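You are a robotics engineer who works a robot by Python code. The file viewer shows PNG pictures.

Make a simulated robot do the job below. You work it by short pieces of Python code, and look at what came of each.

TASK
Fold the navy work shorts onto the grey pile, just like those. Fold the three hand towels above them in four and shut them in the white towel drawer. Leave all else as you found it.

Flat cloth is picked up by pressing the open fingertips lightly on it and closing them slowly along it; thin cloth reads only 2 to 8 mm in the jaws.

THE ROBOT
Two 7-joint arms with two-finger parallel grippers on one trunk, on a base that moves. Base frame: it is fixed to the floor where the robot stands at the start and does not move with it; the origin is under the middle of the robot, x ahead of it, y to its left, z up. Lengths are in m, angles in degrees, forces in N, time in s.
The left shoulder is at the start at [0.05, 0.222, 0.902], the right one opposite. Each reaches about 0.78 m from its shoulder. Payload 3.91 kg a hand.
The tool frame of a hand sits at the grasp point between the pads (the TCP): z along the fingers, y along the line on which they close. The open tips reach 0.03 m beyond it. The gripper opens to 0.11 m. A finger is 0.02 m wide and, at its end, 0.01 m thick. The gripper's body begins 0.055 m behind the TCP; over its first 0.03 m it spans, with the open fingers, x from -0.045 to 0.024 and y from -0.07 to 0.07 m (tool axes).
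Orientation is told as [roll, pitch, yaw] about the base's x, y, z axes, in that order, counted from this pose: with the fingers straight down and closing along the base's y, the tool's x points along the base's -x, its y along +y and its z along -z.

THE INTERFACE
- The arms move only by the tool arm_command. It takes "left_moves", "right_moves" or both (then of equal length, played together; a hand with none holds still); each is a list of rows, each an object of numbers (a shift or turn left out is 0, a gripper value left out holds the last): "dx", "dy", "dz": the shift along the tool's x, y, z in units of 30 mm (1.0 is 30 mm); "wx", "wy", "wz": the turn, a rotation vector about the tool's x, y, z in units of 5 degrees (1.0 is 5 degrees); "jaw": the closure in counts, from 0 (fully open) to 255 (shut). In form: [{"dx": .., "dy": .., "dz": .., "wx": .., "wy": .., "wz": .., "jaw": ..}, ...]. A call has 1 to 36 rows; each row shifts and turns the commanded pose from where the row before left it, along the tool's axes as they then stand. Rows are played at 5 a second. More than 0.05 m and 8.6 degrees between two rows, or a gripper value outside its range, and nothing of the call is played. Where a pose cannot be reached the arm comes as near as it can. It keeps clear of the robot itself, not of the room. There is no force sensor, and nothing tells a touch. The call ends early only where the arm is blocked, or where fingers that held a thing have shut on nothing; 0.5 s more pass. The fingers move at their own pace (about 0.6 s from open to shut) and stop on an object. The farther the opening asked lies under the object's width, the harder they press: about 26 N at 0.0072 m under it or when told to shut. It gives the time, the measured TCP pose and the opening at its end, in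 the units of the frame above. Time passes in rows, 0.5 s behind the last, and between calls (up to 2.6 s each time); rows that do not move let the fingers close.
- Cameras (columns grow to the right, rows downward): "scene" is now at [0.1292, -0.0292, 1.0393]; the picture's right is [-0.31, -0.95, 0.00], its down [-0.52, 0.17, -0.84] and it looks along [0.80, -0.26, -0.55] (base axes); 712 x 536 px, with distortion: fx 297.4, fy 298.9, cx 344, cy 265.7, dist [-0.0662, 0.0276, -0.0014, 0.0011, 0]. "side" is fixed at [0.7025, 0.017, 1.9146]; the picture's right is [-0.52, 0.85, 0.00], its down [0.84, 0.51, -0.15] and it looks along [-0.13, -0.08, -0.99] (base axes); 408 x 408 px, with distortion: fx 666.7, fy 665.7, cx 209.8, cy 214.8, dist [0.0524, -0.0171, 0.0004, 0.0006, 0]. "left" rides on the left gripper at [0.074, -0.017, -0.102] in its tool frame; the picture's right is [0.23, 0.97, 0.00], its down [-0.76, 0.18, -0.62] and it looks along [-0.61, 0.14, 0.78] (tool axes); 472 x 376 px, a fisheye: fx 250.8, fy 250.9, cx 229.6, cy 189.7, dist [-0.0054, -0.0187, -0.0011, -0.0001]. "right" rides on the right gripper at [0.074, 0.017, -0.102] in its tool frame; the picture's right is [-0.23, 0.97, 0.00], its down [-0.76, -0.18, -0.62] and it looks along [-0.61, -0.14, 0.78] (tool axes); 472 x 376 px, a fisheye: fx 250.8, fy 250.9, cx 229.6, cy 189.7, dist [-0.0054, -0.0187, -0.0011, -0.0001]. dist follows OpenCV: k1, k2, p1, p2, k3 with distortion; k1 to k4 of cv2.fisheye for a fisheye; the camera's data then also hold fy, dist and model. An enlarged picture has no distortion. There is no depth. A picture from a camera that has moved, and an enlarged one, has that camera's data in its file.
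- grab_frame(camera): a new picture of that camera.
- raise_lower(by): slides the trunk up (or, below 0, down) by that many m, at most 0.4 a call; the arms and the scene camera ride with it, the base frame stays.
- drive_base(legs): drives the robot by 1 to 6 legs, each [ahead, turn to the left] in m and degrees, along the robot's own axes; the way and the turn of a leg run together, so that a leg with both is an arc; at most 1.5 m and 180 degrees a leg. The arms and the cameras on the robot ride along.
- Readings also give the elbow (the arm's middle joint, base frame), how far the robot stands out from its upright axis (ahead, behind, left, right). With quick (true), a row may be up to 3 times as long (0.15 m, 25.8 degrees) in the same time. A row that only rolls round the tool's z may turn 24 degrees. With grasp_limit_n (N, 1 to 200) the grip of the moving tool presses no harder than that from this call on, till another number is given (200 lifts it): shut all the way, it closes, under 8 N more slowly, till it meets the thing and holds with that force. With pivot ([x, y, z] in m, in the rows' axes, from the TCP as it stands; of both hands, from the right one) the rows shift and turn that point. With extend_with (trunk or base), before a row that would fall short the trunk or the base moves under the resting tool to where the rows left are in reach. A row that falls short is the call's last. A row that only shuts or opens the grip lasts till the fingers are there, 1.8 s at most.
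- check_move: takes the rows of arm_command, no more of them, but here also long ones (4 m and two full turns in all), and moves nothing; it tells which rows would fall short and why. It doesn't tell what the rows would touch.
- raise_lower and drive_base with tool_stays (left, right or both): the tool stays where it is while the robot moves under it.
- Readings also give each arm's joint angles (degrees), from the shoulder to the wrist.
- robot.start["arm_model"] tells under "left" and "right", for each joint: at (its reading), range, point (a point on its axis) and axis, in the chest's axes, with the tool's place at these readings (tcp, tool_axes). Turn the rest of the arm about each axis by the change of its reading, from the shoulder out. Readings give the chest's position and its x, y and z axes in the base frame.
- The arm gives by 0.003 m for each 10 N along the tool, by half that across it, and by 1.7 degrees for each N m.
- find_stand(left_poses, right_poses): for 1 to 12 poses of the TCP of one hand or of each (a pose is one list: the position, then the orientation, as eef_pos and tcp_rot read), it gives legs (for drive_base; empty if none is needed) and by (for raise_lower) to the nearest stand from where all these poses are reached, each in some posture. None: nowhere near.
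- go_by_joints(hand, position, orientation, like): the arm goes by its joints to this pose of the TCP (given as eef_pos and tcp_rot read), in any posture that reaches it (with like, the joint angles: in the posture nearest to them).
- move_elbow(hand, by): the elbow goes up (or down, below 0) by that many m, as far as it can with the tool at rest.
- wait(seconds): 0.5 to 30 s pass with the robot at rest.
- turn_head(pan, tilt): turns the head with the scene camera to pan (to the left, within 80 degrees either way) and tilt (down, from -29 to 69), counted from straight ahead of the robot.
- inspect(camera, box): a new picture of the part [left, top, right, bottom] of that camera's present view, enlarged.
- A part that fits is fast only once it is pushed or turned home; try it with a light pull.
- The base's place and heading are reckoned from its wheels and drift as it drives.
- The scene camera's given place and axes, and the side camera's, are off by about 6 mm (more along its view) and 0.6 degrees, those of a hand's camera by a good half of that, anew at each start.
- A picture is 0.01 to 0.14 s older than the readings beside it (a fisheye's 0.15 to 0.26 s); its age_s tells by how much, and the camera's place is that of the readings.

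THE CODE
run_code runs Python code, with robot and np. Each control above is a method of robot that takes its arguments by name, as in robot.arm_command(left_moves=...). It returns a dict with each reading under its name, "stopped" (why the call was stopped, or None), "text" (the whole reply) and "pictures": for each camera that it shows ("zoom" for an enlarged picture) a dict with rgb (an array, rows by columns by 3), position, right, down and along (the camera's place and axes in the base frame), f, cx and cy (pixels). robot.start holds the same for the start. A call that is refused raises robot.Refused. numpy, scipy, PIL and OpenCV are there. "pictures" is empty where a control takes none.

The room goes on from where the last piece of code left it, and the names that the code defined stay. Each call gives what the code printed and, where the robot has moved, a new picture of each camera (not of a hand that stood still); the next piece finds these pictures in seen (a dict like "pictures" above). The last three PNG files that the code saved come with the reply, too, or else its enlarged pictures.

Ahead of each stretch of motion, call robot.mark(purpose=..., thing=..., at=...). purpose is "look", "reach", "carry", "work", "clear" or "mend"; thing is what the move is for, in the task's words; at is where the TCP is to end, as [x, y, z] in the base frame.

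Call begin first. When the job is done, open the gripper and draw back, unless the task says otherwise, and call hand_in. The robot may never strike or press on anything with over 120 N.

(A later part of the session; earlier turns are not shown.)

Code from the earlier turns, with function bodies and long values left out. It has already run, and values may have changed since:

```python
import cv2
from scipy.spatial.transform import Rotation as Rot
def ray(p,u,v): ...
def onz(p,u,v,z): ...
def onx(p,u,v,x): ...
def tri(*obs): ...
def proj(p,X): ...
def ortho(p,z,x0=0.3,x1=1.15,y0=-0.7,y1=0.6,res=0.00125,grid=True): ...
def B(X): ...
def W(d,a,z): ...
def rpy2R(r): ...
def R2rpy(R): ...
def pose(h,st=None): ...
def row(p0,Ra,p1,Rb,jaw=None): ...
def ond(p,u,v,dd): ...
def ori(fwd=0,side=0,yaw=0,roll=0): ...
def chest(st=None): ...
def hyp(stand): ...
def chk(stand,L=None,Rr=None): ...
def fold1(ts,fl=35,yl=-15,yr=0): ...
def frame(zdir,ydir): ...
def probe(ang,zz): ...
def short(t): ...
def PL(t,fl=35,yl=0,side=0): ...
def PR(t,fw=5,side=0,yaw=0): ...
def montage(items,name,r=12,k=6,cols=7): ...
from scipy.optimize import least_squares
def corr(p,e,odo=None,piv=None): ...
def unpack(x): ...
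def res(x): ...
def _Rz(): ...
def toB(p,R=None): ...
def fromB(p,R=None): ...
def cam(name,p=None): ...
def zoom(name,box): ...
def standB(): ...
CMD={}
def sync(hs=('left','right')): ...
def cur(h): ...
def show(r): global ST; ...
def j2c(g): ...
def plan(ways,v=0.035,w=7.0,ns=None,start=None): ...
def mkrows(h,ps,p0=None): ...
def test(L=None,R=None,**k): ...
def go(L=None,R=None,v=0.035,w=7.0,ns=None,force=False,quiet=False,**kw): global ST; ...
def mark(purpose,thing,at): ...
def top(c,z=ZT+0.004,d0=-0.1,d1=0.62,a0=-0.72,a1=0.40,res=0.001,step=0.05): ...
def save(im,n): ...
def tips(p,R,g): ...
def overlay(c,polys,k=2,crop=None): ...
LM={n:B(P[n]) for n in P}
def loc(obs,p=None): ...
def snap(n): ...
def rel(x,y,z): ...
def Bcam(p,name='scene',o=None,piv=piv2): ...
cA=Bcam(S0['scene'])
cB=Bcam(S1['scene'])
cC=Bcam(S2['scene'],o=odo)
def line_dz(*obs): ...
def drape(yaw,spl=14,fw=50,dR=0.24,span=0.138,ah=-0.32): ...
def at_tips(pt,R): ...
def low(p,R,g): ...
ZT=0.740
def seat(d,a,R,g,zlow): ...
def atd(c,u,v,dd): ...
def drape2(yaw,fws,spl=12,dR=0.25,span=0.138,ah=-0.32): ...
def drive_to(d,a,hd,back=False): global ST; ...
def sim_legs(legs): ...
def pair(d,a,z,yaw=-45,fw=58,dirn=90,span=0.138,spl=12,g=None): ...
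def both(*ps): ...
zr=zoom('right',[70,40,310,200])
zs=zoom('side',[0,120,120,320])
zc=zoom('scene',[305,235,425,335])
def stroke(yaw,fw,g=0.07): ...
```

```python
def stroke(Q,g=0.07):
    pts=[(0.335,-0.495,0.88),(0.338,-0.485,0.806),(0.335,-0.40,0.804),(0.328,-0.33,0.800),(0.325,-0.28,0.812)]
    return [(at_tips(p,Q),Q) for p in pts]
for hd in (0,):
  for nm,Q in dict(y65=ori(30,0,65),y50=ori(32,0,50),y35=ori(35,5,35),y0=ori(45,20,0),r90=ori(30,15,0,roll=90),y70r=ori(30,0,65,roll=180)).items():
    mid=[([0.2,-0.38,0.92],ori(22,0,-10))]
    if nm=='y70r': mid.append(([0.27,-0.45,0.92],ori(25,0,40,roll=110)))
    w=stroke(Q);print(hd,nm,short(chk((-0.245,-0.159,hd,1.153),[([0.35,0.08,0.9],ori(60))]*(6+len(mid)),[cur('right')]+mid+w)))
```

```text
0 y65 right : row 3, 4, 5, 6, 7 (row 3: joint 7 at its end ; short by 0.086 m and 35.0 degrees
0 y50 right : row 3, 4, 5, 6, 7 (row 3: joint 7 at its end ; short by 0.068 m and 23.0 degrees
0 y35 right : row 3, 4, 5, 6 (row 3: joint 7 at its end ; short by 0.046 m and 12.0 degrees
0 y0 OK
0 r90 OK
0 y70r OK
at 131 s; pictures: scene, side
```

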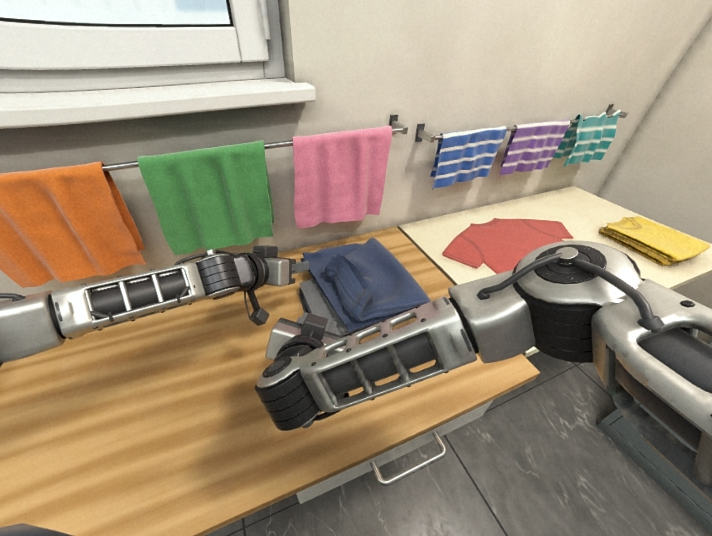

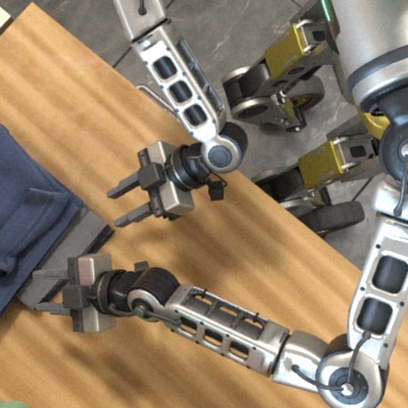

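```python
mark('mend','navy work shorts',[0.33,-0.50,0.83])
r=robot.drive_base(legs=[[0,34]],tool_stays='right');ST=r;sync();show(r)
r=robot.turn_head(pan=-12,tilt=38);ST=r
c=snap('scene')
it=[(n,c,*proj(c,LM[n])[0]) for n in ('tabR','gTR','pTL','oTR','oTL')]
print([(i[0],round(i[2],1),round(i[3],1)) for i in it])
montage(it,'m.png',r=14,k=6,cols=6)
```

```text
t 136.9 stopped None stand [-0.245 -0.159 -0.375  1.153]
  left tcp [0.3294 0.0706 0.8753] err mm [0. 0. 0.] rot err 0.0 gap 0.0403 elbow [-0.05  0.29  1.03] q [47, 55, -68, 98, 22, -28, 65]
  right tcp [ 0.1797 -0.291   0.8744] err mm [0. 0. 0.] rot err 0.0 gap 0.0401 elbow [ 0.08 -0.47  1.1 ] q [82, 20, -122, 118, -157, 108, -31]
[('tabR', np.float64(607.4), np.float64(421.9)), ('gTR', np.float64(332.9), np.float64(152.2)), ('pTL', np.float64(361.3), np.float64(149.6)), ('oTR', np.float64(187.9), np.float64(161.9)), ('oTL', np.float64(57.1), np.float64(173.1))]
at 138 s; pictures: scene, left, side, m.png
```

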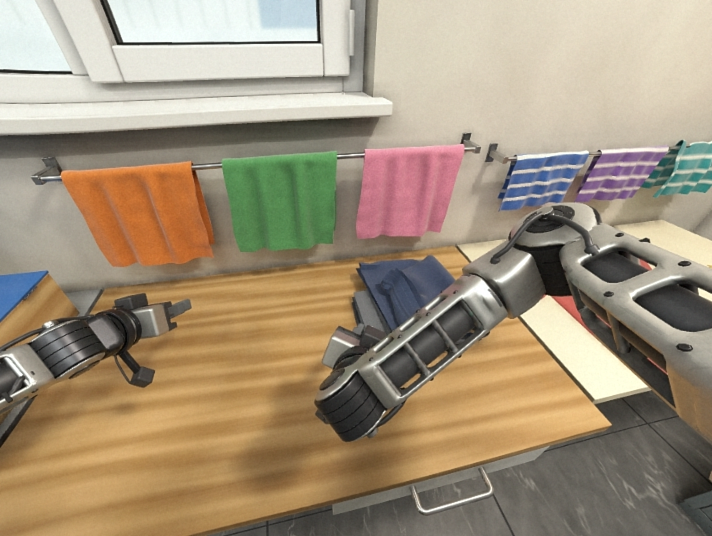

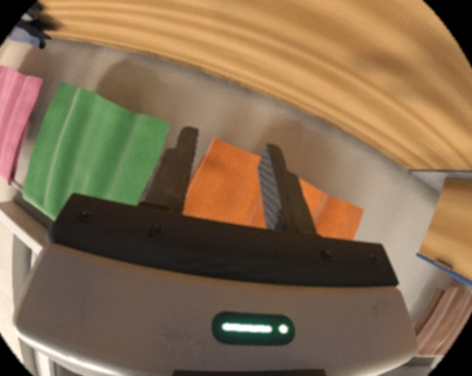

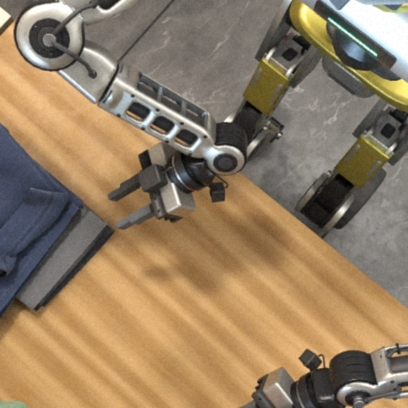

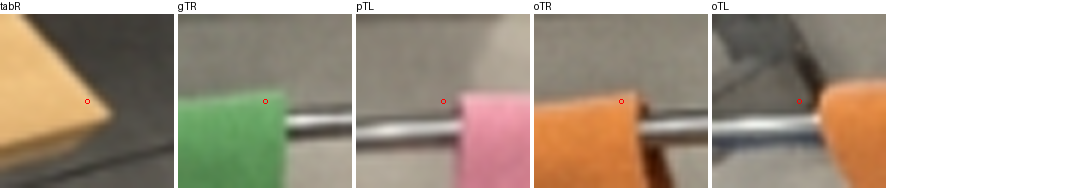

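```python
off=dict(tabR=(4.2,2.2),gTR=(3.2,-1.5),pTL=(3,-1.2),oTR=(2.8,-1.4),oTL=(4,-2.3))
S6=robot.grab_frame(camera='scene')['pictures']['scene']
loc({i[0]:np.array(i[2:])+off[i[0]] for i in it},S6);c6=cam('scene',S6)
for yaw,fw in ((80,22),(72,26),(65,30)):
    Q=ori(fw,0,yaw,roll=180)
    w=[([0.20,-0.35,0.92],ori(32,0,-20,roll=15),0.05),([0.27,-0.45,0.93],ori(22,0,35,roll=115),0.07),(at_tips((0.335,-0.495,0.87),Q),Q,0.08),(at_tips((0.338,-0.482,0.808),Q),Q)]
    w2=[(at_tips(p,Q),) for p in ((0.335,-0.40,0.805),(0.328,-0.33,0.801),(0.325,-0.28,0.812))]
    t=test(None,w+w2,w=8);print(yaw,t)
    if t[1]=='OK': break
if t[1]=='OK':
    mark('mend','navy work shorts',w[-1][0])
    r=go(None,w,w=8)
    z=zoom('scene',[340,230,480,340]);save(z['rgb'],'s.png')
```

```text
odo [-0.0053  0.0065] -0.477076331324961 res [-0.8  0.  -0.2  1.5  0.   1.3  0.5  1.   0.4  1.6] stand [-0.245 -0.158  0.056  1.153]
80 (25, 'OK')
t 142.1 stopped None stand [-0.245 -0.158  0.051  1.153]
  left tcp [0.3282 0.0756 0.8754] err mm [-0.   0.1  0.1] rot err 0.1 gap 0.0403 elbow [-0.05  0.3   1.03] q [47, 55, -68, 98, 22, -28, 65]
  right tcp [ 0.3361 -0.4929  0.8355] err mm [ 0.1  0.2 -0.3] rot err 0.4 gap 0.0801 elbow [ 0.05 -0.54  1.09] q [77, 37, -96, 37, -62, 71, -87]
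at 142 s; pictures: scene, right, side, s.png
```

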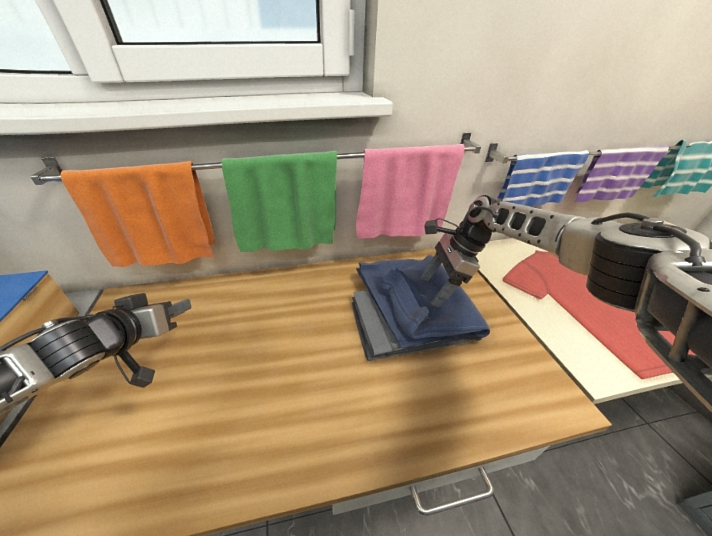

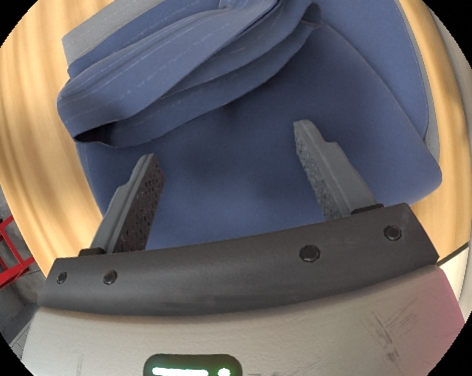

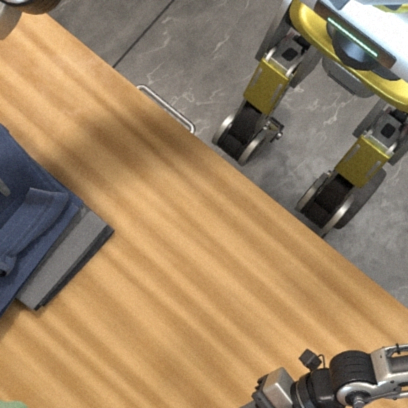

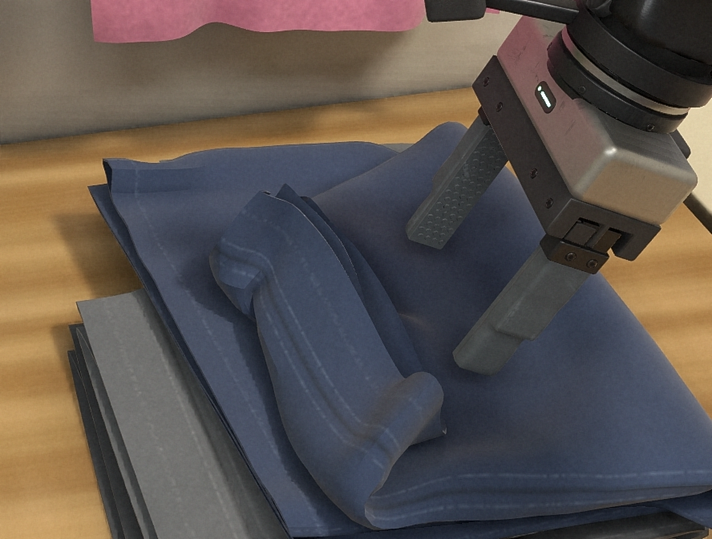

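```python
cr=snap('right')
def curve_tri(c1,uv,c2,poly):
    """point of picture 1 on an edge that picture 2 shows as a polyline"""
    best=None;poly=np.array(poly,float)
    for i in range(len(poly)-1):
        for t in np.linspace(0,1,30):
            X,e=tri((c1,*uv),(c2,*(poly[i]*(1-t)+poly[i+1]*t)))
            if best is None or e[0]<best[1]: best=(X.round(4),e[0])
    return best
lowe=[(100,143),(118,147),(160,134),(200,113),(250,90),(290,60),(320,25)]
for uv in ((445,433),(412,345),(385,290),(345,235)): print(uv,curve_tri(z,uv,cr,lowe))
print('fold edge',curve_tri(z,(560,490),cr,[(80,170),(105,215)]))
print(tri((z,445,433),(cr,101,143)))
```

```text
(445, 433) (array([ 0.2672, -0.4502,  0.7941]), 0.0001)
(412, 345) (array([ 0.318 , -0.4561,  0.7992]), 0.0001)
(385, 290) (array([ 0.3503, -0.4554,  0.8057]), 0.0001)
(345, 235) (array([ 0.3874, -0.4486,  0.8116]), 0.0001)
fold edge (array([ 0.2278, -0.4859,  0.7922]), 0.0002)
(array([ 0.2607, -0.4442,  0.8027]), [0.0013, 0.0013])
at 142 s; pictures: none, as the robot has not moved
```

```python
Q=cur('right')[1]
w2=[(at_tips(p,Q),) for p in ((0.336,-0.470,0.7935),(0.334,-0.42,0.794),(0.328,-0.35,0.797),(0.325,-0.30,0.803),(0.32,-0.265,0.83))]
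mark('mend','navy work shorts',w2[-1][0])
r=go(None,w2,v=0.014)
z=zoom('scene',[320,230,500,370]);save(z['rgb'],'s.png')
```

```text
t 146.6 stopped None stand [-0.245 -0.158  0.051  1.152]
  left tcp [0.3282 0.0756 0.8754] err mm [-0.   0.1  0.1] rot err 0.1 gap 0.0403 elbow [-0.05  0.3   1.03] q [48, 55, -68, 98, 22, -28, 65]
  right tcp [ 0.3186 -0.2759  0.8585] err mm [0.6 0.2 0.7] rot err 0.3 gap 0.0801 elbow [ 0.08 -0.5   1.12] q [84, 27, -104, 65, -70, 57, -49]
at 147 s; pictures: scene, right, side, s.png
```

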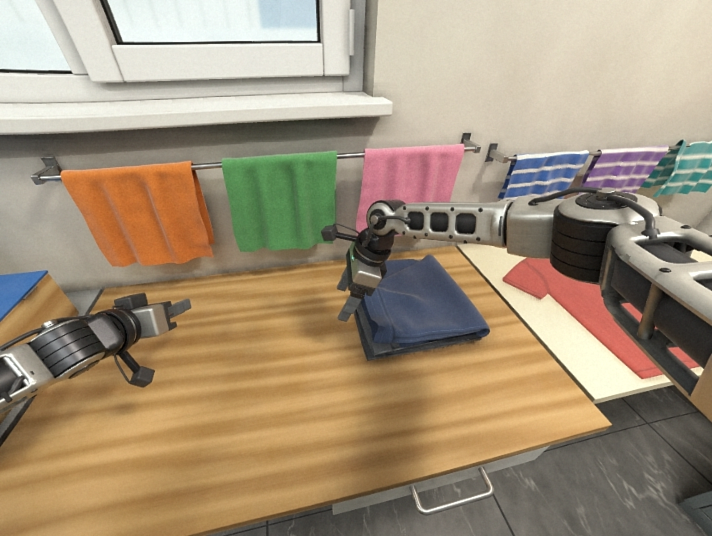

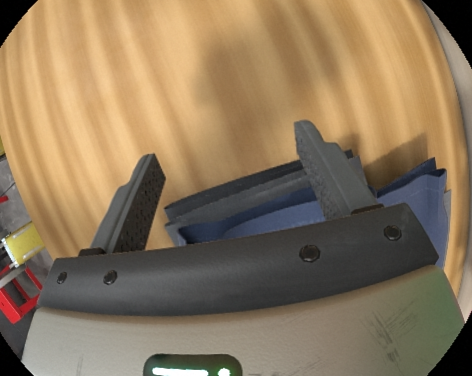

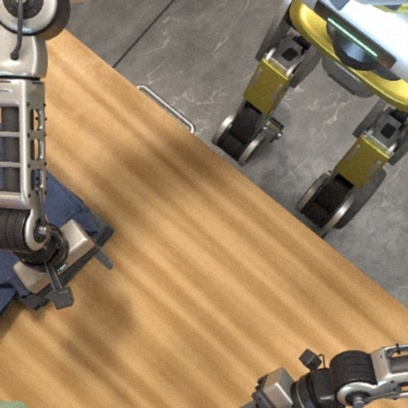

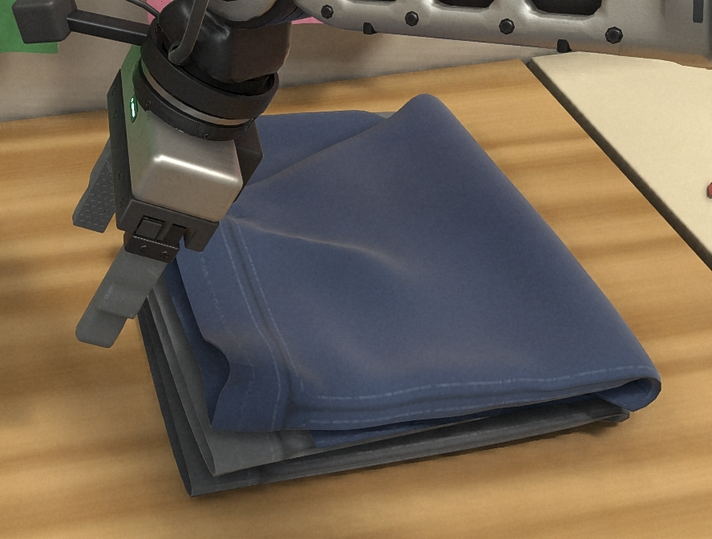

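```python
zg=zoom('scene',[180,135,380,270]);save(zg['rgb'],'s.png')
def railpt(c,a):
    """middle and width of the bare rail in the picture, near a"""
    u,v=proj(c,[0.54,a,1.07])[0];u=int(round(u));v=int(round(v));return u,v
it=[]
for nm,c in (('A',cA),('B',cB),('C',cC),('6',c6),('z',zg)):
    for a in (-0.02,-0.33):
        u,v=railpt(c,a)
        if 0<u<712 and 0<v<536: it.append((nm+' %d %d'%(u,v),c,u,v))
montage(it,'m.png',r=12,k=8,cols=5)
```

```text
at 147 s; pictures: s.png, m.png
```

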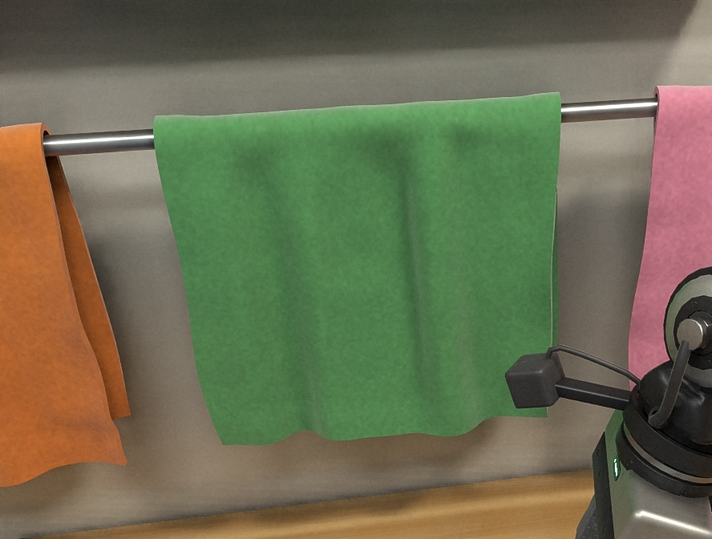

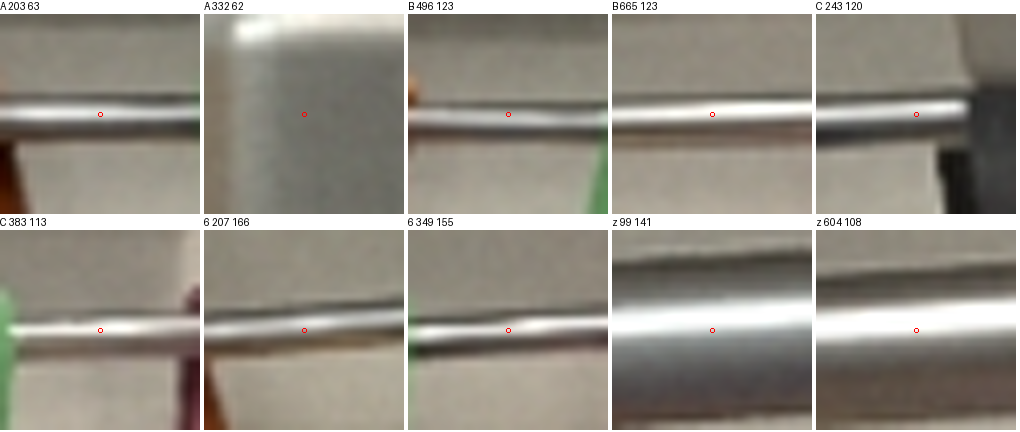

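```python
rail=line_dz((cA,203,63.2),(cB,496,123.5),(cB,665,123.5),(cC,243,120),(cC,383,113.4),(c6,207,166),(c6,349,155.3),(zg,99,142.5),(zg,604,110));print('rail',rail,zg['f'])
for nm,uv in dict(gL=(154,135),gR=(560,110),oR=(44,140),pL=(656,100),top=(350,104)).items(): print(nm,atd(zg,*uv,rail[0]-0.005))
for nm,uv in dict(oL=(62,178),pR=(464,149)).items(): print(nm,atd(c6,*uv,rail[0]-0.005))
print('orange front hem R',tri((zg,127,464),(cC,242,231),(cA,205,162)))
print('orange back hem R',tri((zg,131,416),(cA,208,150)))
print('green hem L',tri((zg,224,444),(cB,490,213),(cA,231,158)))
print('green hem R',tri((c6,334,243),(cB,595,229)))
print('pink hem L',tri((c6,357,238),(cA,341,154),(cC,385,205)))
print('wall foot',onz(c6,250,272,ZT))
save(np.hstack([cv2.resize(cA['rgb'][40:180,170:250],None,fx=4,fy=4,interpolation=cv2.INTER_CUBIC),cv2.resize(cB['rgb'][100:240,440:520],None,fx=4,fy=4,interpolation=cv2.INTER_CUBIC),cv2.resize(cB['rgb'][100:240,575:655],None,fx=4,fy=4,interpolation=cv2.INTER_CUBIC)]),'h.png')
```

```text
rail [0.5406 1.0691] 1032.3
gL [ 0.5356 -0.0524  1.0727]
gR [ 0.5356 -0.2998  1.0718]
oR [0.5356 0.009  1.074 ]
pL [ 0.5356 -0.3633  1.0742]
top [ 0.5356 -0.1693  1.0837]
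oL [0.5356 0.2575 1.0703]
pR [ 0.5356 -0.6166  1.0704]
orange front hem R (array([0.5278, 0.0213, 0.8441]), [0.0015, 0.0011, 0.0017])
orange back hem R (array([0.5523, 0.0144, 0.8699]), [0.0002, 0.0002])
green hem L (array([ 0.536 , -0.0466,  0.8473]), [0.0004, 0.0023, 0.0022])
green hem R (array([ 0.5304, -0.2869,  0.8445]), [0.002, 0.002])
pink hem L (array([ 0.5366, -0.3527,  0.8473]), [0.0012, 0.0011, 0.0004])
wall foot [ 0.5876 -0.0484  0.74  ]
at 147 s; pictures: h.png
```

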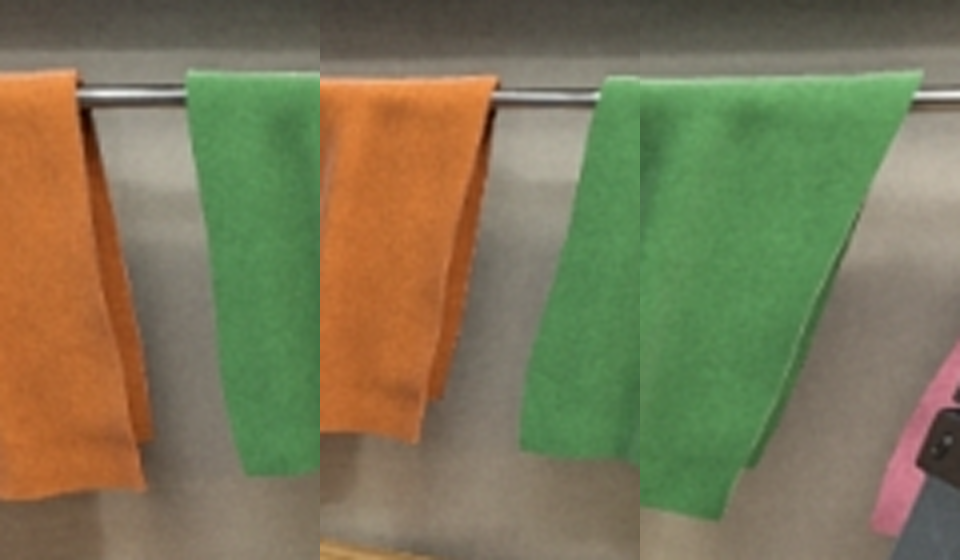

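```python
RD,RZ=0.5406,1.0691
HL=lambda fw=90,yaw=0: ori(fw,0,yaw,roll=90)
HR=lambda fw=90,yaw=0: ori(fw,0,yaw,roll=-90)
aL,aR=-0.0524,-0.2998
preL=[([0.33,0.03,0.95],ori(68,-8,-8,roll=35),0.04),([0.36,-0.04,1.03],ori(82,0,-5,roll=70),0.04),([0.45,aL-0.02,RZ],HL(90,-5),0.042)]
preR=[([0.31,-0.27,0.93],ori(35,0,25,roll=170),0.06),([0.35,-0.28,1.02],ori(68,0,8,roll=225),0.045),([0.45,aR+0.02,RZ],HR(90,5),0.042)]
print(test(preL,preR,w=8.3))
s=standB()
def chain(steps):
    """steps: (stand,left pose,right pose); checks them as one path from the present posture"""
    rows={'left':[],'right':[]}
    for i,h in ((1,'left'),(2,'right')):
        p,R=CMD[h]
        for stp in steps:
            q,Q=hyp(stp[0])(*stp[i][:2]);rows[h].append(row(p,R,q,Q));p,R=q,Q
    try: return short(robot.check_move(left_moves=rows['left'],right_moves=rows['right'])['text'])
    except robot.Refused as e: return 'REF '+str(e)
s1_=(-0.33,s[1],0,s[3]);a0=(aL+aR)/2
steps=[(s,l,r_) for l,r_ in zip(preL,preR)]+[(s,([0.517,aL-0.02,RZ],HL(90,-5)),([0.517,aR+0.02,RZ],HR(90,5)))]
for d,zz,fw in ((0.27,1.07,75),(0.22,0.97,60),(0.1,0.85,50),(-0.035,0.77,45),(-0.06,0.80,40)):
    steps.append((s1_,([d,aL-0.02,zz],HL(fw,-5)),([d,aR+0.02,zz],HR(fw,5))))
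steps.append((s1_,([0.1,a0+0.03,0.88],ori(33,0,0,roll=140)),([-0.02,aR,0.84],ori(30,0,0,roll=-45))))
for a,zz,sd_ in ((aR+0.025,0.77,5),(aR+0.04,0.77,5),(a0,0.85,0),(aL-0.035,0.78,-20)):
    steps.append((s1_,([0.17,a,zz],ori(28,sd_,0,roll=180)),([0.005,a,zz],ori(25,sd_,0))))
print(chain(steps))
```

```text
(22, 'right : row 16, 17, 18, 19, 20, 21, 22 (row 16: joint 5 at its end ; short by 0.01 m and 6.0 degrees')
left : row 11, 12, 13 (row 11: the arm would meet the other arm; short by 0.088 m and 20.0 degrees ; right : row 3, 4, 5, 6, 7, 8, 9, 10, 11, 12, 13, 14 (row 3: joint 5 at its end ; short by 0.108 m and 49.0 degrees
at 147 s; pictures: scene, side
```

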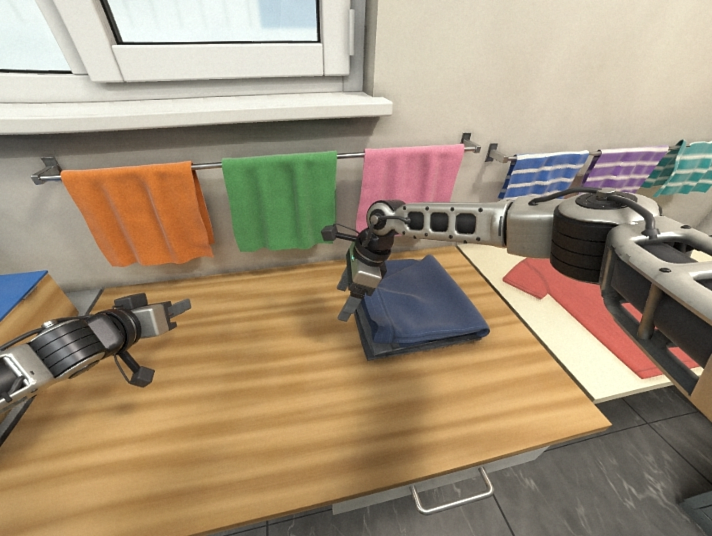

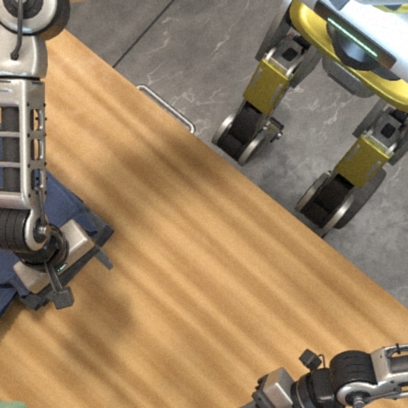

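```python
AM=robot.start['arm_model']
def fk(h,q,pts=False):
    m=AM[h];T=np.eye(4);Ps=[]
    for i in range(7):
        ax=np.array(m['axis'][i]);ax=ax/np.linalg.norm(ax);pt=np.array(m['point'][i]);Ps.append(T[:3,:3]@pt+T[:3,3])
        Rr=Rot.from_rotvec(ax*np.radians(q[i]-m['at'][i])).as_matrix();Ti=np.eye(4);Ti[:3,:3]=Rr;Ti[:3,3]=pt-Rr@pt;T=T@Ti
    p=T[:3,:3]@np.array(m['tcp'])+T[:3,3];R=T[:3,:3]@np.array(m['tool_axes']).T
    return (p,R,Ps) if pts else (p,R)
def chestB(st=None):
    st=standB() if st is None else st
    return np.array([st[0],st[1],st[3]]),Rot.from_euler('z',st[2],degrees=True).as_matrix()
def fkB(h,q,st=None):
    c,Rc=chestB(st);p,R,Ps=fk(h,q,True);return c+Rc@p,Rc@R,c+Rc@Ps[3]
def ikB(h,p,R,q0,st=None):
    lo,hi=np.array(AM[h]['range']).T
    def f(q):
        a,b,_=fkB(h,q,st);return np.concatenate([(a-p)*1000,Rot.from_matrix(b.T@R).as_rotvec()*300,(q-q0)*0.01])
    s=least_squares(f,np.clip(q0,lo+1,hi-1),bounds=(lo,hi));return s.x,np.linalg.norm(s.fun[:6])
q0=np.array(ST['right_joint angles'],float)
tg=np.array([0.38,aR+0.015,1.06])
q1,e=ikB('right',tg,HR(88,5),np.array([80,40,-80,90,20,-30,30.]));print(q1.round(),e)
for t in np.linspace(0,1,9):
    p,R,el=fkB('right',q0+(q1-q0)*t);print(p.round(3),R[:,2].round(2),R[:,0].round(2),el.round(2))
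```

```text
[ 81.  38. -95. 101. -12. -59.   9.] 0.0014132921976428544
[ 0.319 -0.276  0.858] [ 0.06  0.37 -0.93] [0.16 0.91 0.38] [ 0.08 -0.5   1.12]
[ 0.331 -0.229  0.885] [ 0.2   0.58 -0.79] [0.3  0.73 0.61] [ 0.07 -0.51  1.12]
[ 0.345 -0.195  0.922] [ 0.33  0.72 -0.61] [0.42 0.47 0.78] [ 0.07 -0.51  1.12]
[ 0.358 -0.177  0.963] [ 0.47  0.78 -0.41] [0.5  0.14 0.85] [ 0.07 -0.52  1.12]
[ 0.371 -0.176  1.001] [ 0.62  0.75 -0.23] [ 0.55 -0.2   0.81] [ 0.06 -0.52  1.11]
[ 0.382 -0.189  1.032] [ 0.75  0.65 -0.09] [ 0.53 -0.51  0.68] [ 0.06 -0.53  1.11]
[ 0.389 -0.215  1.053] [ 0.87  0.49 -0.01] [ 0.44 -0.77  0.47] [ 0.06 -0.54  1.11]
[ 0.389 -0.248  1.062] [0.95 0.3  0.01] [ 0.29 -0.93  0.23] [ 0.05 -0.54  1.11]
[ 0.38  -0.285  1.06 ] [ 1.    0.09 -0.03] [ 0.09 -1.   -0.  ] [ 0.05 -0.55  1.11]
at 147 s; pictures: none, as the robot has not moved
```

```python
def jpath(h,p,R,like,n=6,g=None,q0=None):
    q0=np.array(ST[h+'_joint angles'],float) if q0 is None else q0
    q1,e=ikB(h,np.array(p,float),R,np.array(like,float))
    out=[(*fkB(h,q0+(q1-q0)*t)[:2],g) for t in np.linspace(0,1,n+1)[1:]];out[-1]=(np.array(p,float),R,g);return out,q1,e
like=[81,38,-95,101,-12,-59,9]
preR,qR,_=jpath('right',[0.40,aR+0.017,1.065],HR(89,5),like,6,0.042)
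preL,qL,_=jpath('left',[0.40,aL-0.017,1.065],HL(89,-5),like,6,0.042);print(qL.round(),qR.round())
preR.append(([0.455,aR+0.02,RZ],HR(90,5)));preL.append(([0.455,aL-0.02,RZ],HL(90,-5)))
print([p[0].round(2) if hasattr(p[0],'round') else p[0] for p in preL])
print(test(preL,preR,w=8.3))
steps=[(s,l,r_) for l,r_ in zip(preL,preR)]+[(s,([0.517,aL-0.02,RZ],HL(90,-5)),([0.517,aR+0.02,RZ],HR(90,5)))]
for d,zz,fw in ((0.27,1.07,75),(0.22,0.97,60),(0.1,0.85,50),(-0.035,0.77,45),(-0.06,0.80,40)):
    steps.append((s1_,([d,aL-0.02,zz],HL(fw,-5)),([d,aR+0.02,zz],HR(fw,5))))
steps.append((s1_,([0.1,a0+0.03,0.88],ori(33,0,0,roll=140)),([-0.02,aR,0.84],ori(30,0,0,roll=-45))))
for a,zz,sd_ in ((aR+0.025,0.77,5),(aR+0.04,0.77,5),(a0,0.85,0),(aL-0.035,0.78,-20)):
    steps.append((s1_,([0.17,a,zz],ori(28,sd_,0,roll=180)),([0.005,a,zz],ori(25,sd_,0))))
print(len(steps),chain(steps))
```

```text
[ 82.  30. -94.  94. -11. -60.   9.] [ 82.  36. -94.  96. -12. -56.  10.]
[array([0.35, 0.05, 0.89]), array([0.36, 0.03, 0.91]), array([0.38, 0.  , 0.94]), array([ 0.39, -0.02,  0.98]), array([ 0.4 , -0.04,  1.02]), array([ 0.4 , -0.07,  1.06]), [0.455, -0.0724, 1.0691]]
(25, 'OK')
18 OK
at 147 s; pictures: scene, side
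```

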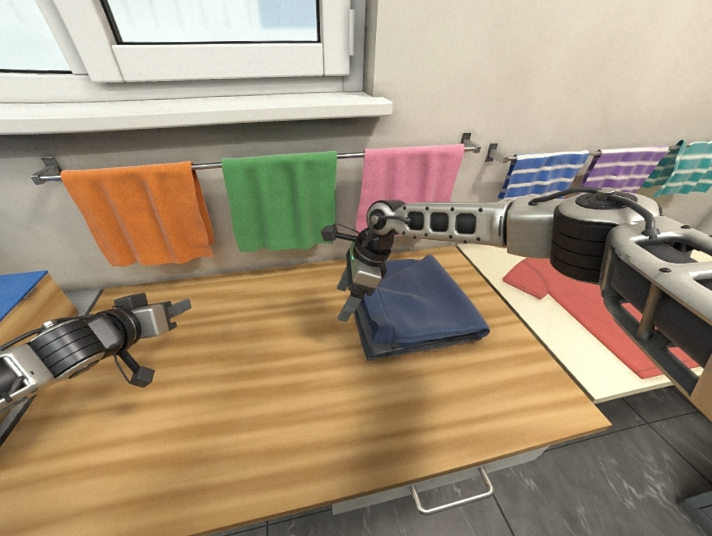

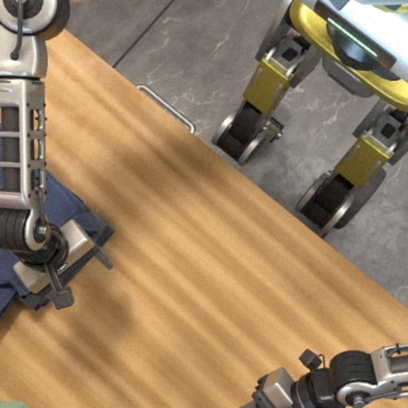

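```python
mark('reach','green hand towel',[0.517,aR+0.02,RZ])
r=go(preL,preR,w=8.3)
def railview(aL,aR,tcpd=0.517,g=0.042):
    ims=[]
    for h,a,R in (('left',aL-0.02,HL(90,-5)),('right',aR+0.02,HR(90,5))):
        p,Q=toB(*pose(h));line=[np.array([[RD,x,RZ] for x in np.linspace(a-0.1,a+0.1,2)])]
        ims.append(overlay(snap(h),[(t,(255,0,0)) for t in tips(p,Q,g)]+[(t,(255,255,0)) for t in tips(np.array([tcpd,a,RZ]),R,g)]+[(np.array([[RD,x,RZ],[RD,x+0.01,RZ]]),(0,0,255)) for x in np.arange(a-0.1,a+0.1,0.01)],k=3,crop=(130,0,330,200)))
    save(np.hstack(ims),'o.png')
railview(aL,aR)
z=zoom('scene',[335,235,515,370]);save(z['rgb'],'s.png')
```

```text
t 152.1 stopped None stand [-0.245 -0.158  0.051  1.152]
  left tcp [ 0.4557 -0.0725  1.0692] err mm [ 0.7 -0.1  0.1] rot err 0.2 gap 0.0403 elbow [0.08 0.16 1.11] q [81, 23, -92, 77, -13, -50, 9]
  right tcp [ 0.4549 -0.2812  1.0695] err mm [-0.1 -1.4  0.4] rot err 0.3 gap 0.0421 elbow [ 0.07 -0.51  1.12] q [83, 29, -95, 80, -13, -47, 13]
at 152 s; pictures: scene, right, left, side, o.png, s.png
```

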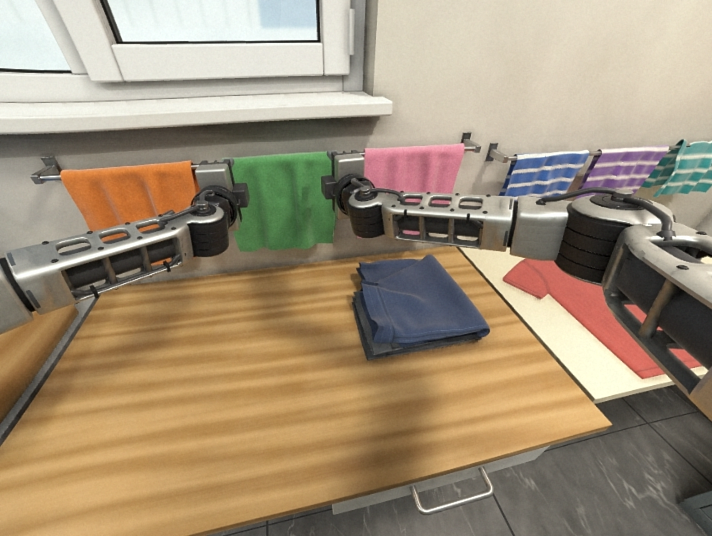

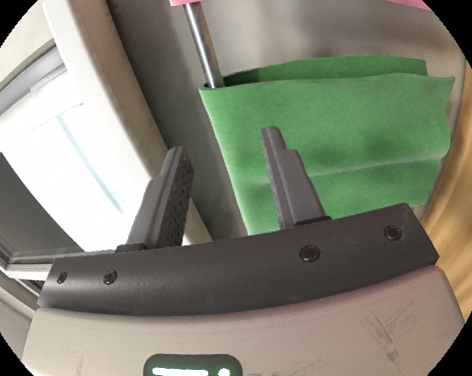

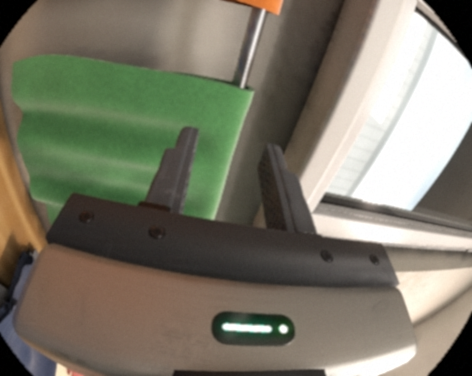

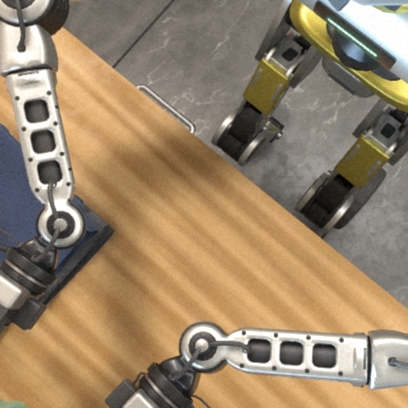

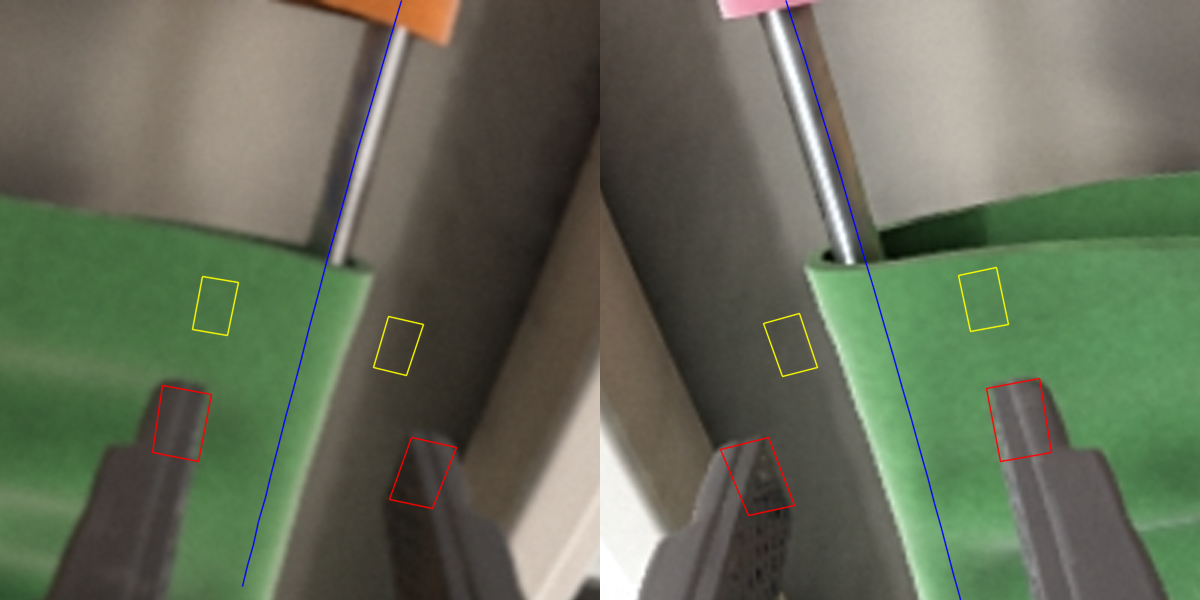

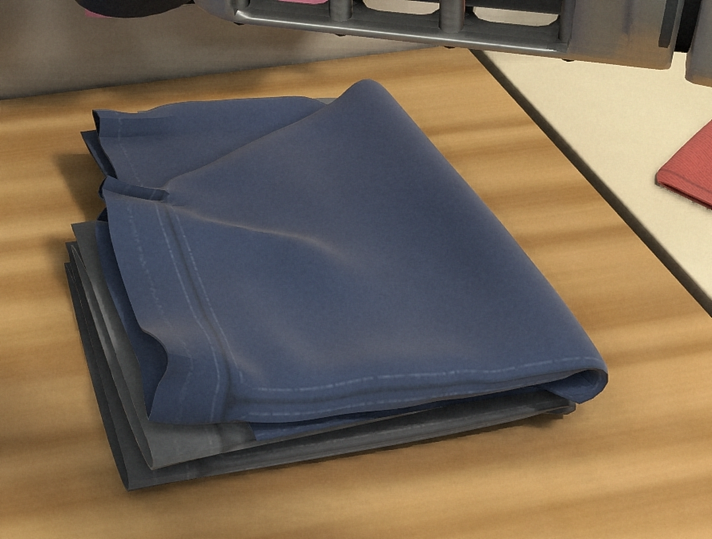

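```python
pL=np.array([0.518,aL-0.019,RZ+0.001]);pR=np.array([0.518,aR+0.019,RZ+0.001])
r=go([(pL,None,0.04),(None,None,0.0),(None,)],[(pR,None,0.04),(None,None,0.0),(None,)],ns=[5,1,3],grasp_limit_n=4)
save(np.hstack([zoom('left',[150,60,320,200])['rgb'],zoom('right',[140,60,310,200])['rgb']]),'o.png')
```

```text
t 156.0 stopped None stand [-0.245 -0.158  0.056  1.153]
  left tcp [ 0.5182 -0.0711  1.07  ] err mm [ 0.2  0.3 -0.1] rot err 0.2 gap 0.0184 elbow [0.1  0.11 1.11] q [81, 13, -90, 52, -15, -35, 12]
  right tcp [ 0.5178 -0.2814  1.0698] err mm [-0.2 -0.6 -0.3] rot err 0.2 gap 0.0182 elbow [ 0.09 -0.46  1.12] q [83, 19, -94, 56, -15, -34, 16]
at 156 s; pictures: scene, right, left, side, o.png
```

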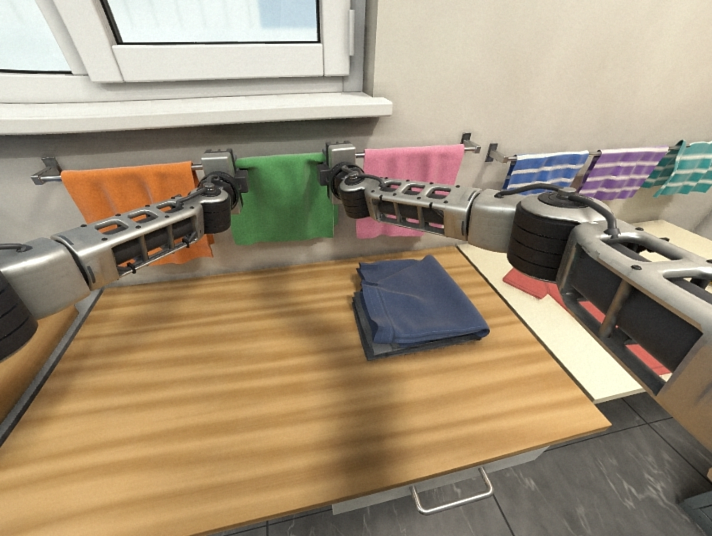

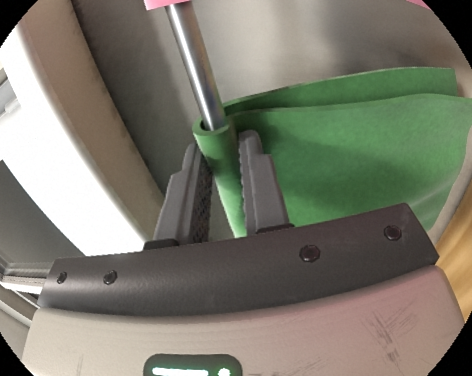

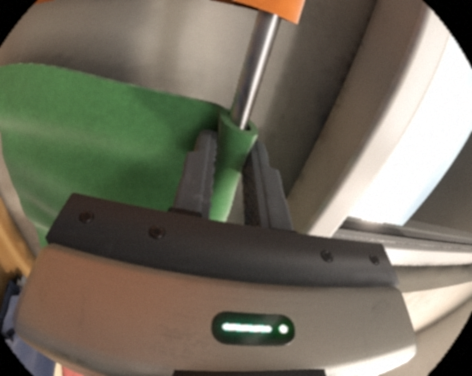

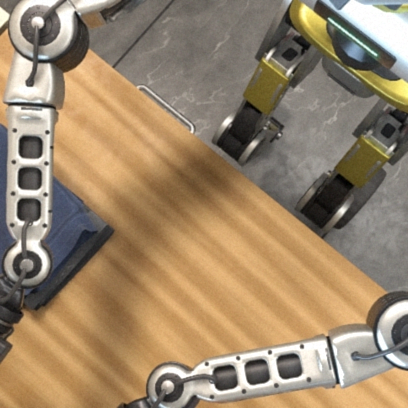

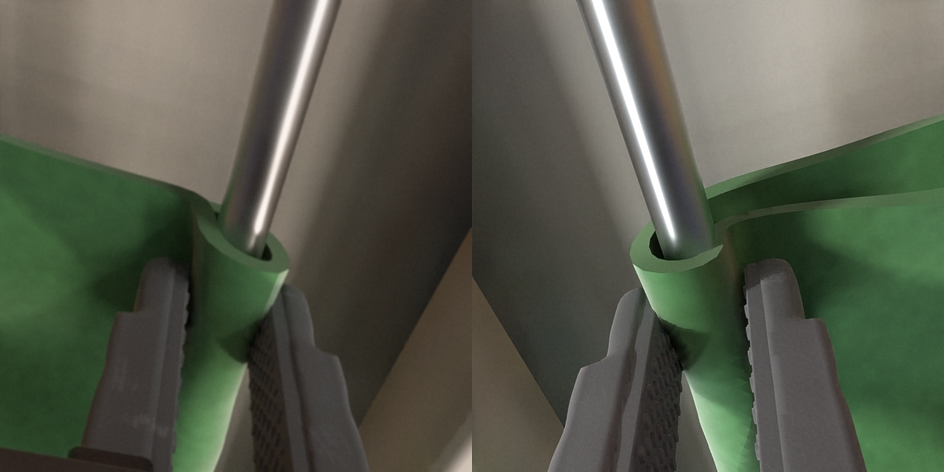

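```python
mark('carry','green hand towel',[0.485,aR+0.019,RZ])
r=go([(pL+[-0.033,0,0],)],[(pR+[-0.033,0,0],)],ns=[9],grasp_limit_n=4)
save(np.hstack([zoom('left',[150,60,320,200])['rgb'],zoom('right',[140,60,310,200])['rgb']]),'o.png')
```

```text
t 158.3 stopped None stand [-0.245 -0.158  0.056  1.153]
  left tcp [ 0.4856 -0.0708  1.07  ] err mm [ 0.6  0.6 -0.1] rot err 0.3 gap 0.0128 elbow [0.09 0.14 1.11] q [80, 19, -90, 66, -14, -43, 9]
  right tcp [ 0.4849 -0.2821  1.07  ] err mm [-0.1 -1.3 -0.1] rot err 0.2 gap 0.0139 elbow [ 0.08 -0.49  1.12] q [83, 25, -94, 70, -14, -41, 14]
at 160 s; pictures: scene, right, left, side, o.png
```

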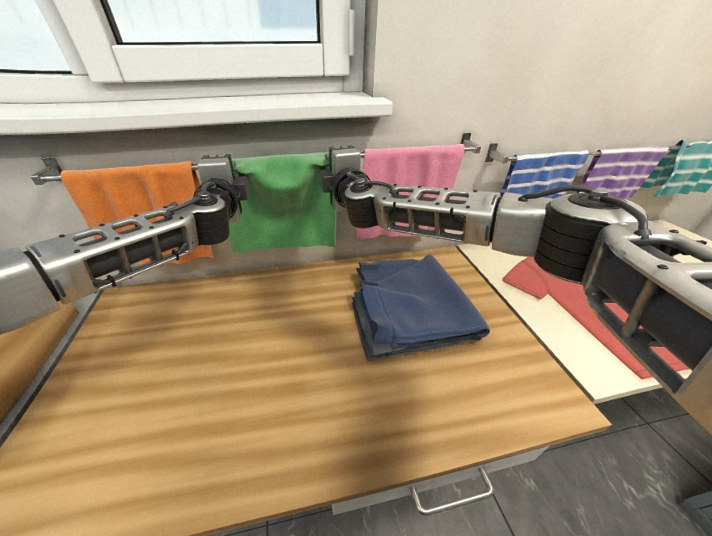

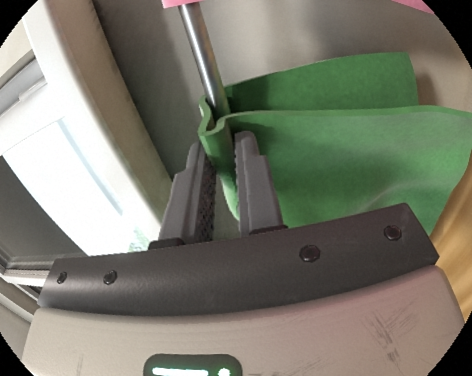

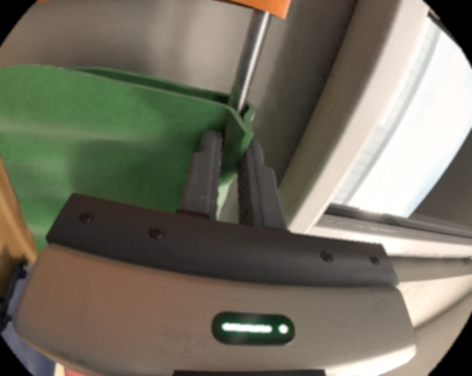

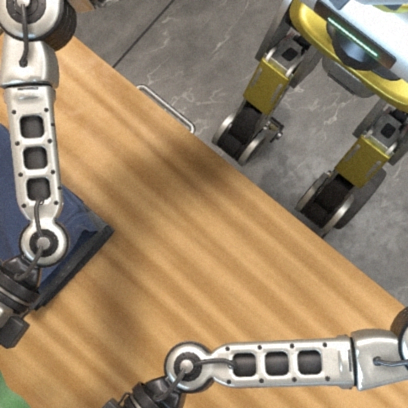

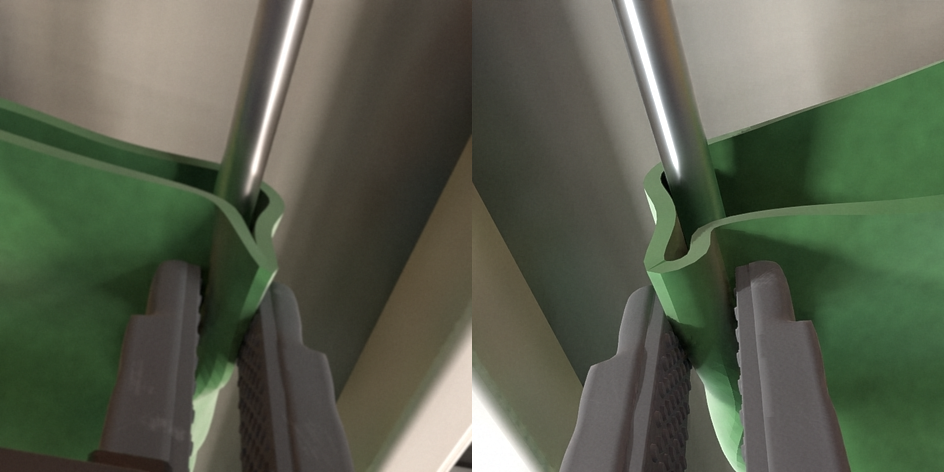

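```python
mark('carry','green hand towel',[0.28,aR+0.019,1.085])
r=go([(None,None,0.0),([0.365,pL[1],1.085],HL(80,-5))],[(None,None,0.0),([0.365,pR[1],1.085],HR(80,5))],ns=[2,6],grasp_limit_n=200)
r=robot.drive_base(legs=[[-0.085,0]]);ST=r;sync();show(r)
z=zoom('scene',[170,130,400,330])
```

```text
t 163.0 stopped None stand [-0.244 -0.158  0.056  1.151]
  left tcp [ 0.365  -0.0716  1.0851] err mm [-0.  -0.2  0.1] rot err 0.2 gap 0.0052 elbow [0.06 0.21 1.13] q [86, 33, -92, 104, 6, -66, -1]
  right tcp [ 0.3648 -0.2813  1.0855] err mm [-0.2 -0.5  0.5] rot err 0.1 gap 0.007 elbow [ 0.05 -0.55  1.15] q [91, 39, -97, 106, 7, -62, 2]
t 164.6 stopped None stand [-0.329 -0.159  0.063  1.151]
  left tcp [ 0.281  -0.0721  1.0854] err mm [0. 0. 0.] rot err 0.0 gap 0.0052 elbow [-0.02  0.21  1.13] q [86, 33, -92, 104, 6, -66, -1]
  right tcp [ 0.2809 -0.2817  1.0858] err mm [0. 0. 0.] rot err 0.0 gap 0.0072 elbow [-0.03 -0.55  1.15] q [91, 39, -97, 106, 7, -61, 2]
at 166 s; pictures: scene, right, left, side, 365_zoom.png
```

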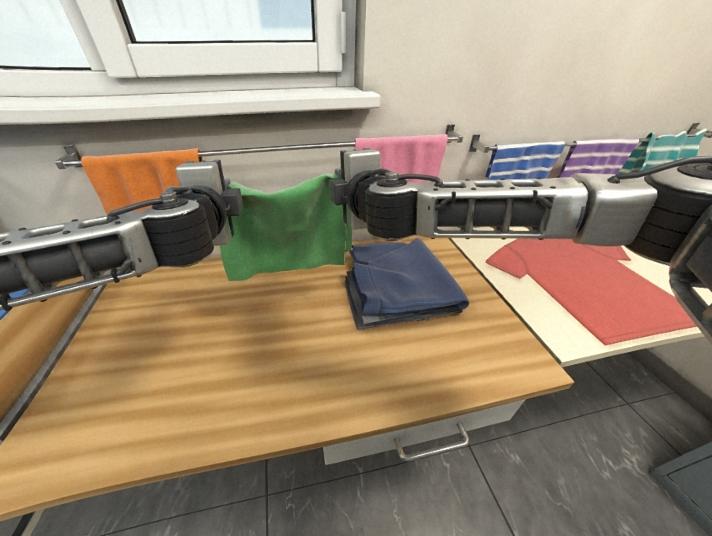

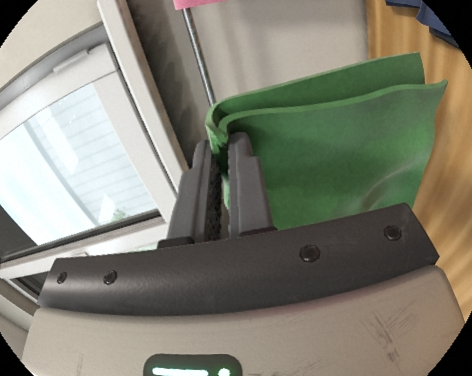

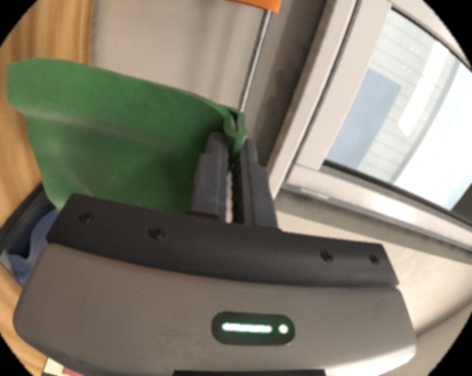

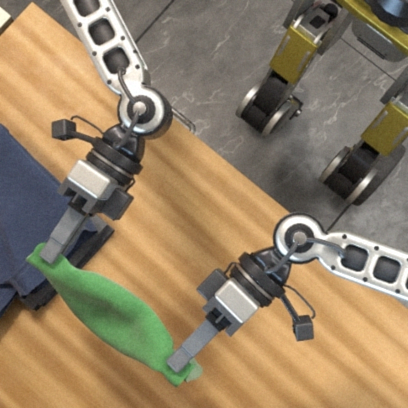

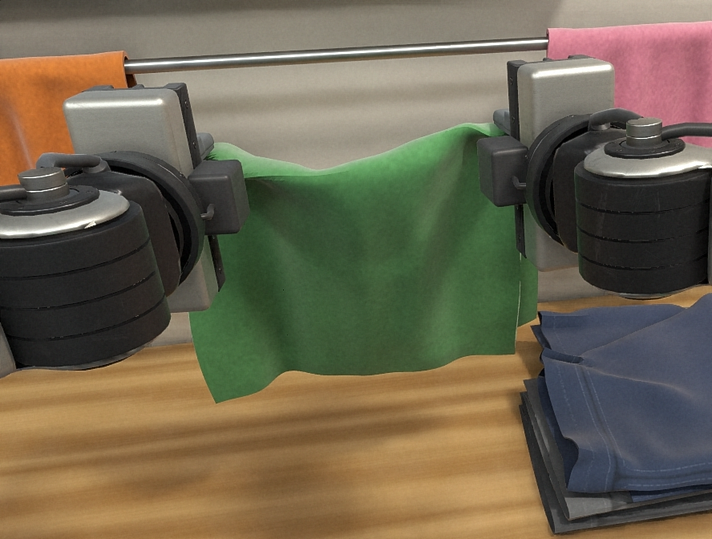

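```python
cr=cam('right');cl=cam('left');c=cam('scene')
print('front R',tri((z,515,353),(cr,448,81)),'back R',tri((z,537,319),(cr,420,53)),'front L',tri((z,217,403),(cl,8,66)))
it=[(n,c,*proj(c,LM[n])[0]) for n in ('tabR','pTL','oTR','oTL')]
print([(i[0],round(i[2],1),round(i[3],1)) for i in it])
montage(it,'m.png',r=14,k=6,cols=6)
```

```text
front R (array([ 0.3161, -0.2885,  0.876 ]), [0.0029, 0.0029]) back R (array([ 0.3348, -0.3098,  0.8981]), [0.0001, 0.0001]) front L (array([ 0.3085, -0.0401,  0.8718]), [0.0007, 0.0007])
[('tabR', np.float64(573.9), np.float64(382.1)), ('pTL', np.float64(355.2), np.float64(139.0)), ('oTR', np.float64(197.8), np.float64(148.8)), ('oTL', np.float64(81.5), np.float64(158.0))]
at 166 s; pictures: m.png
```

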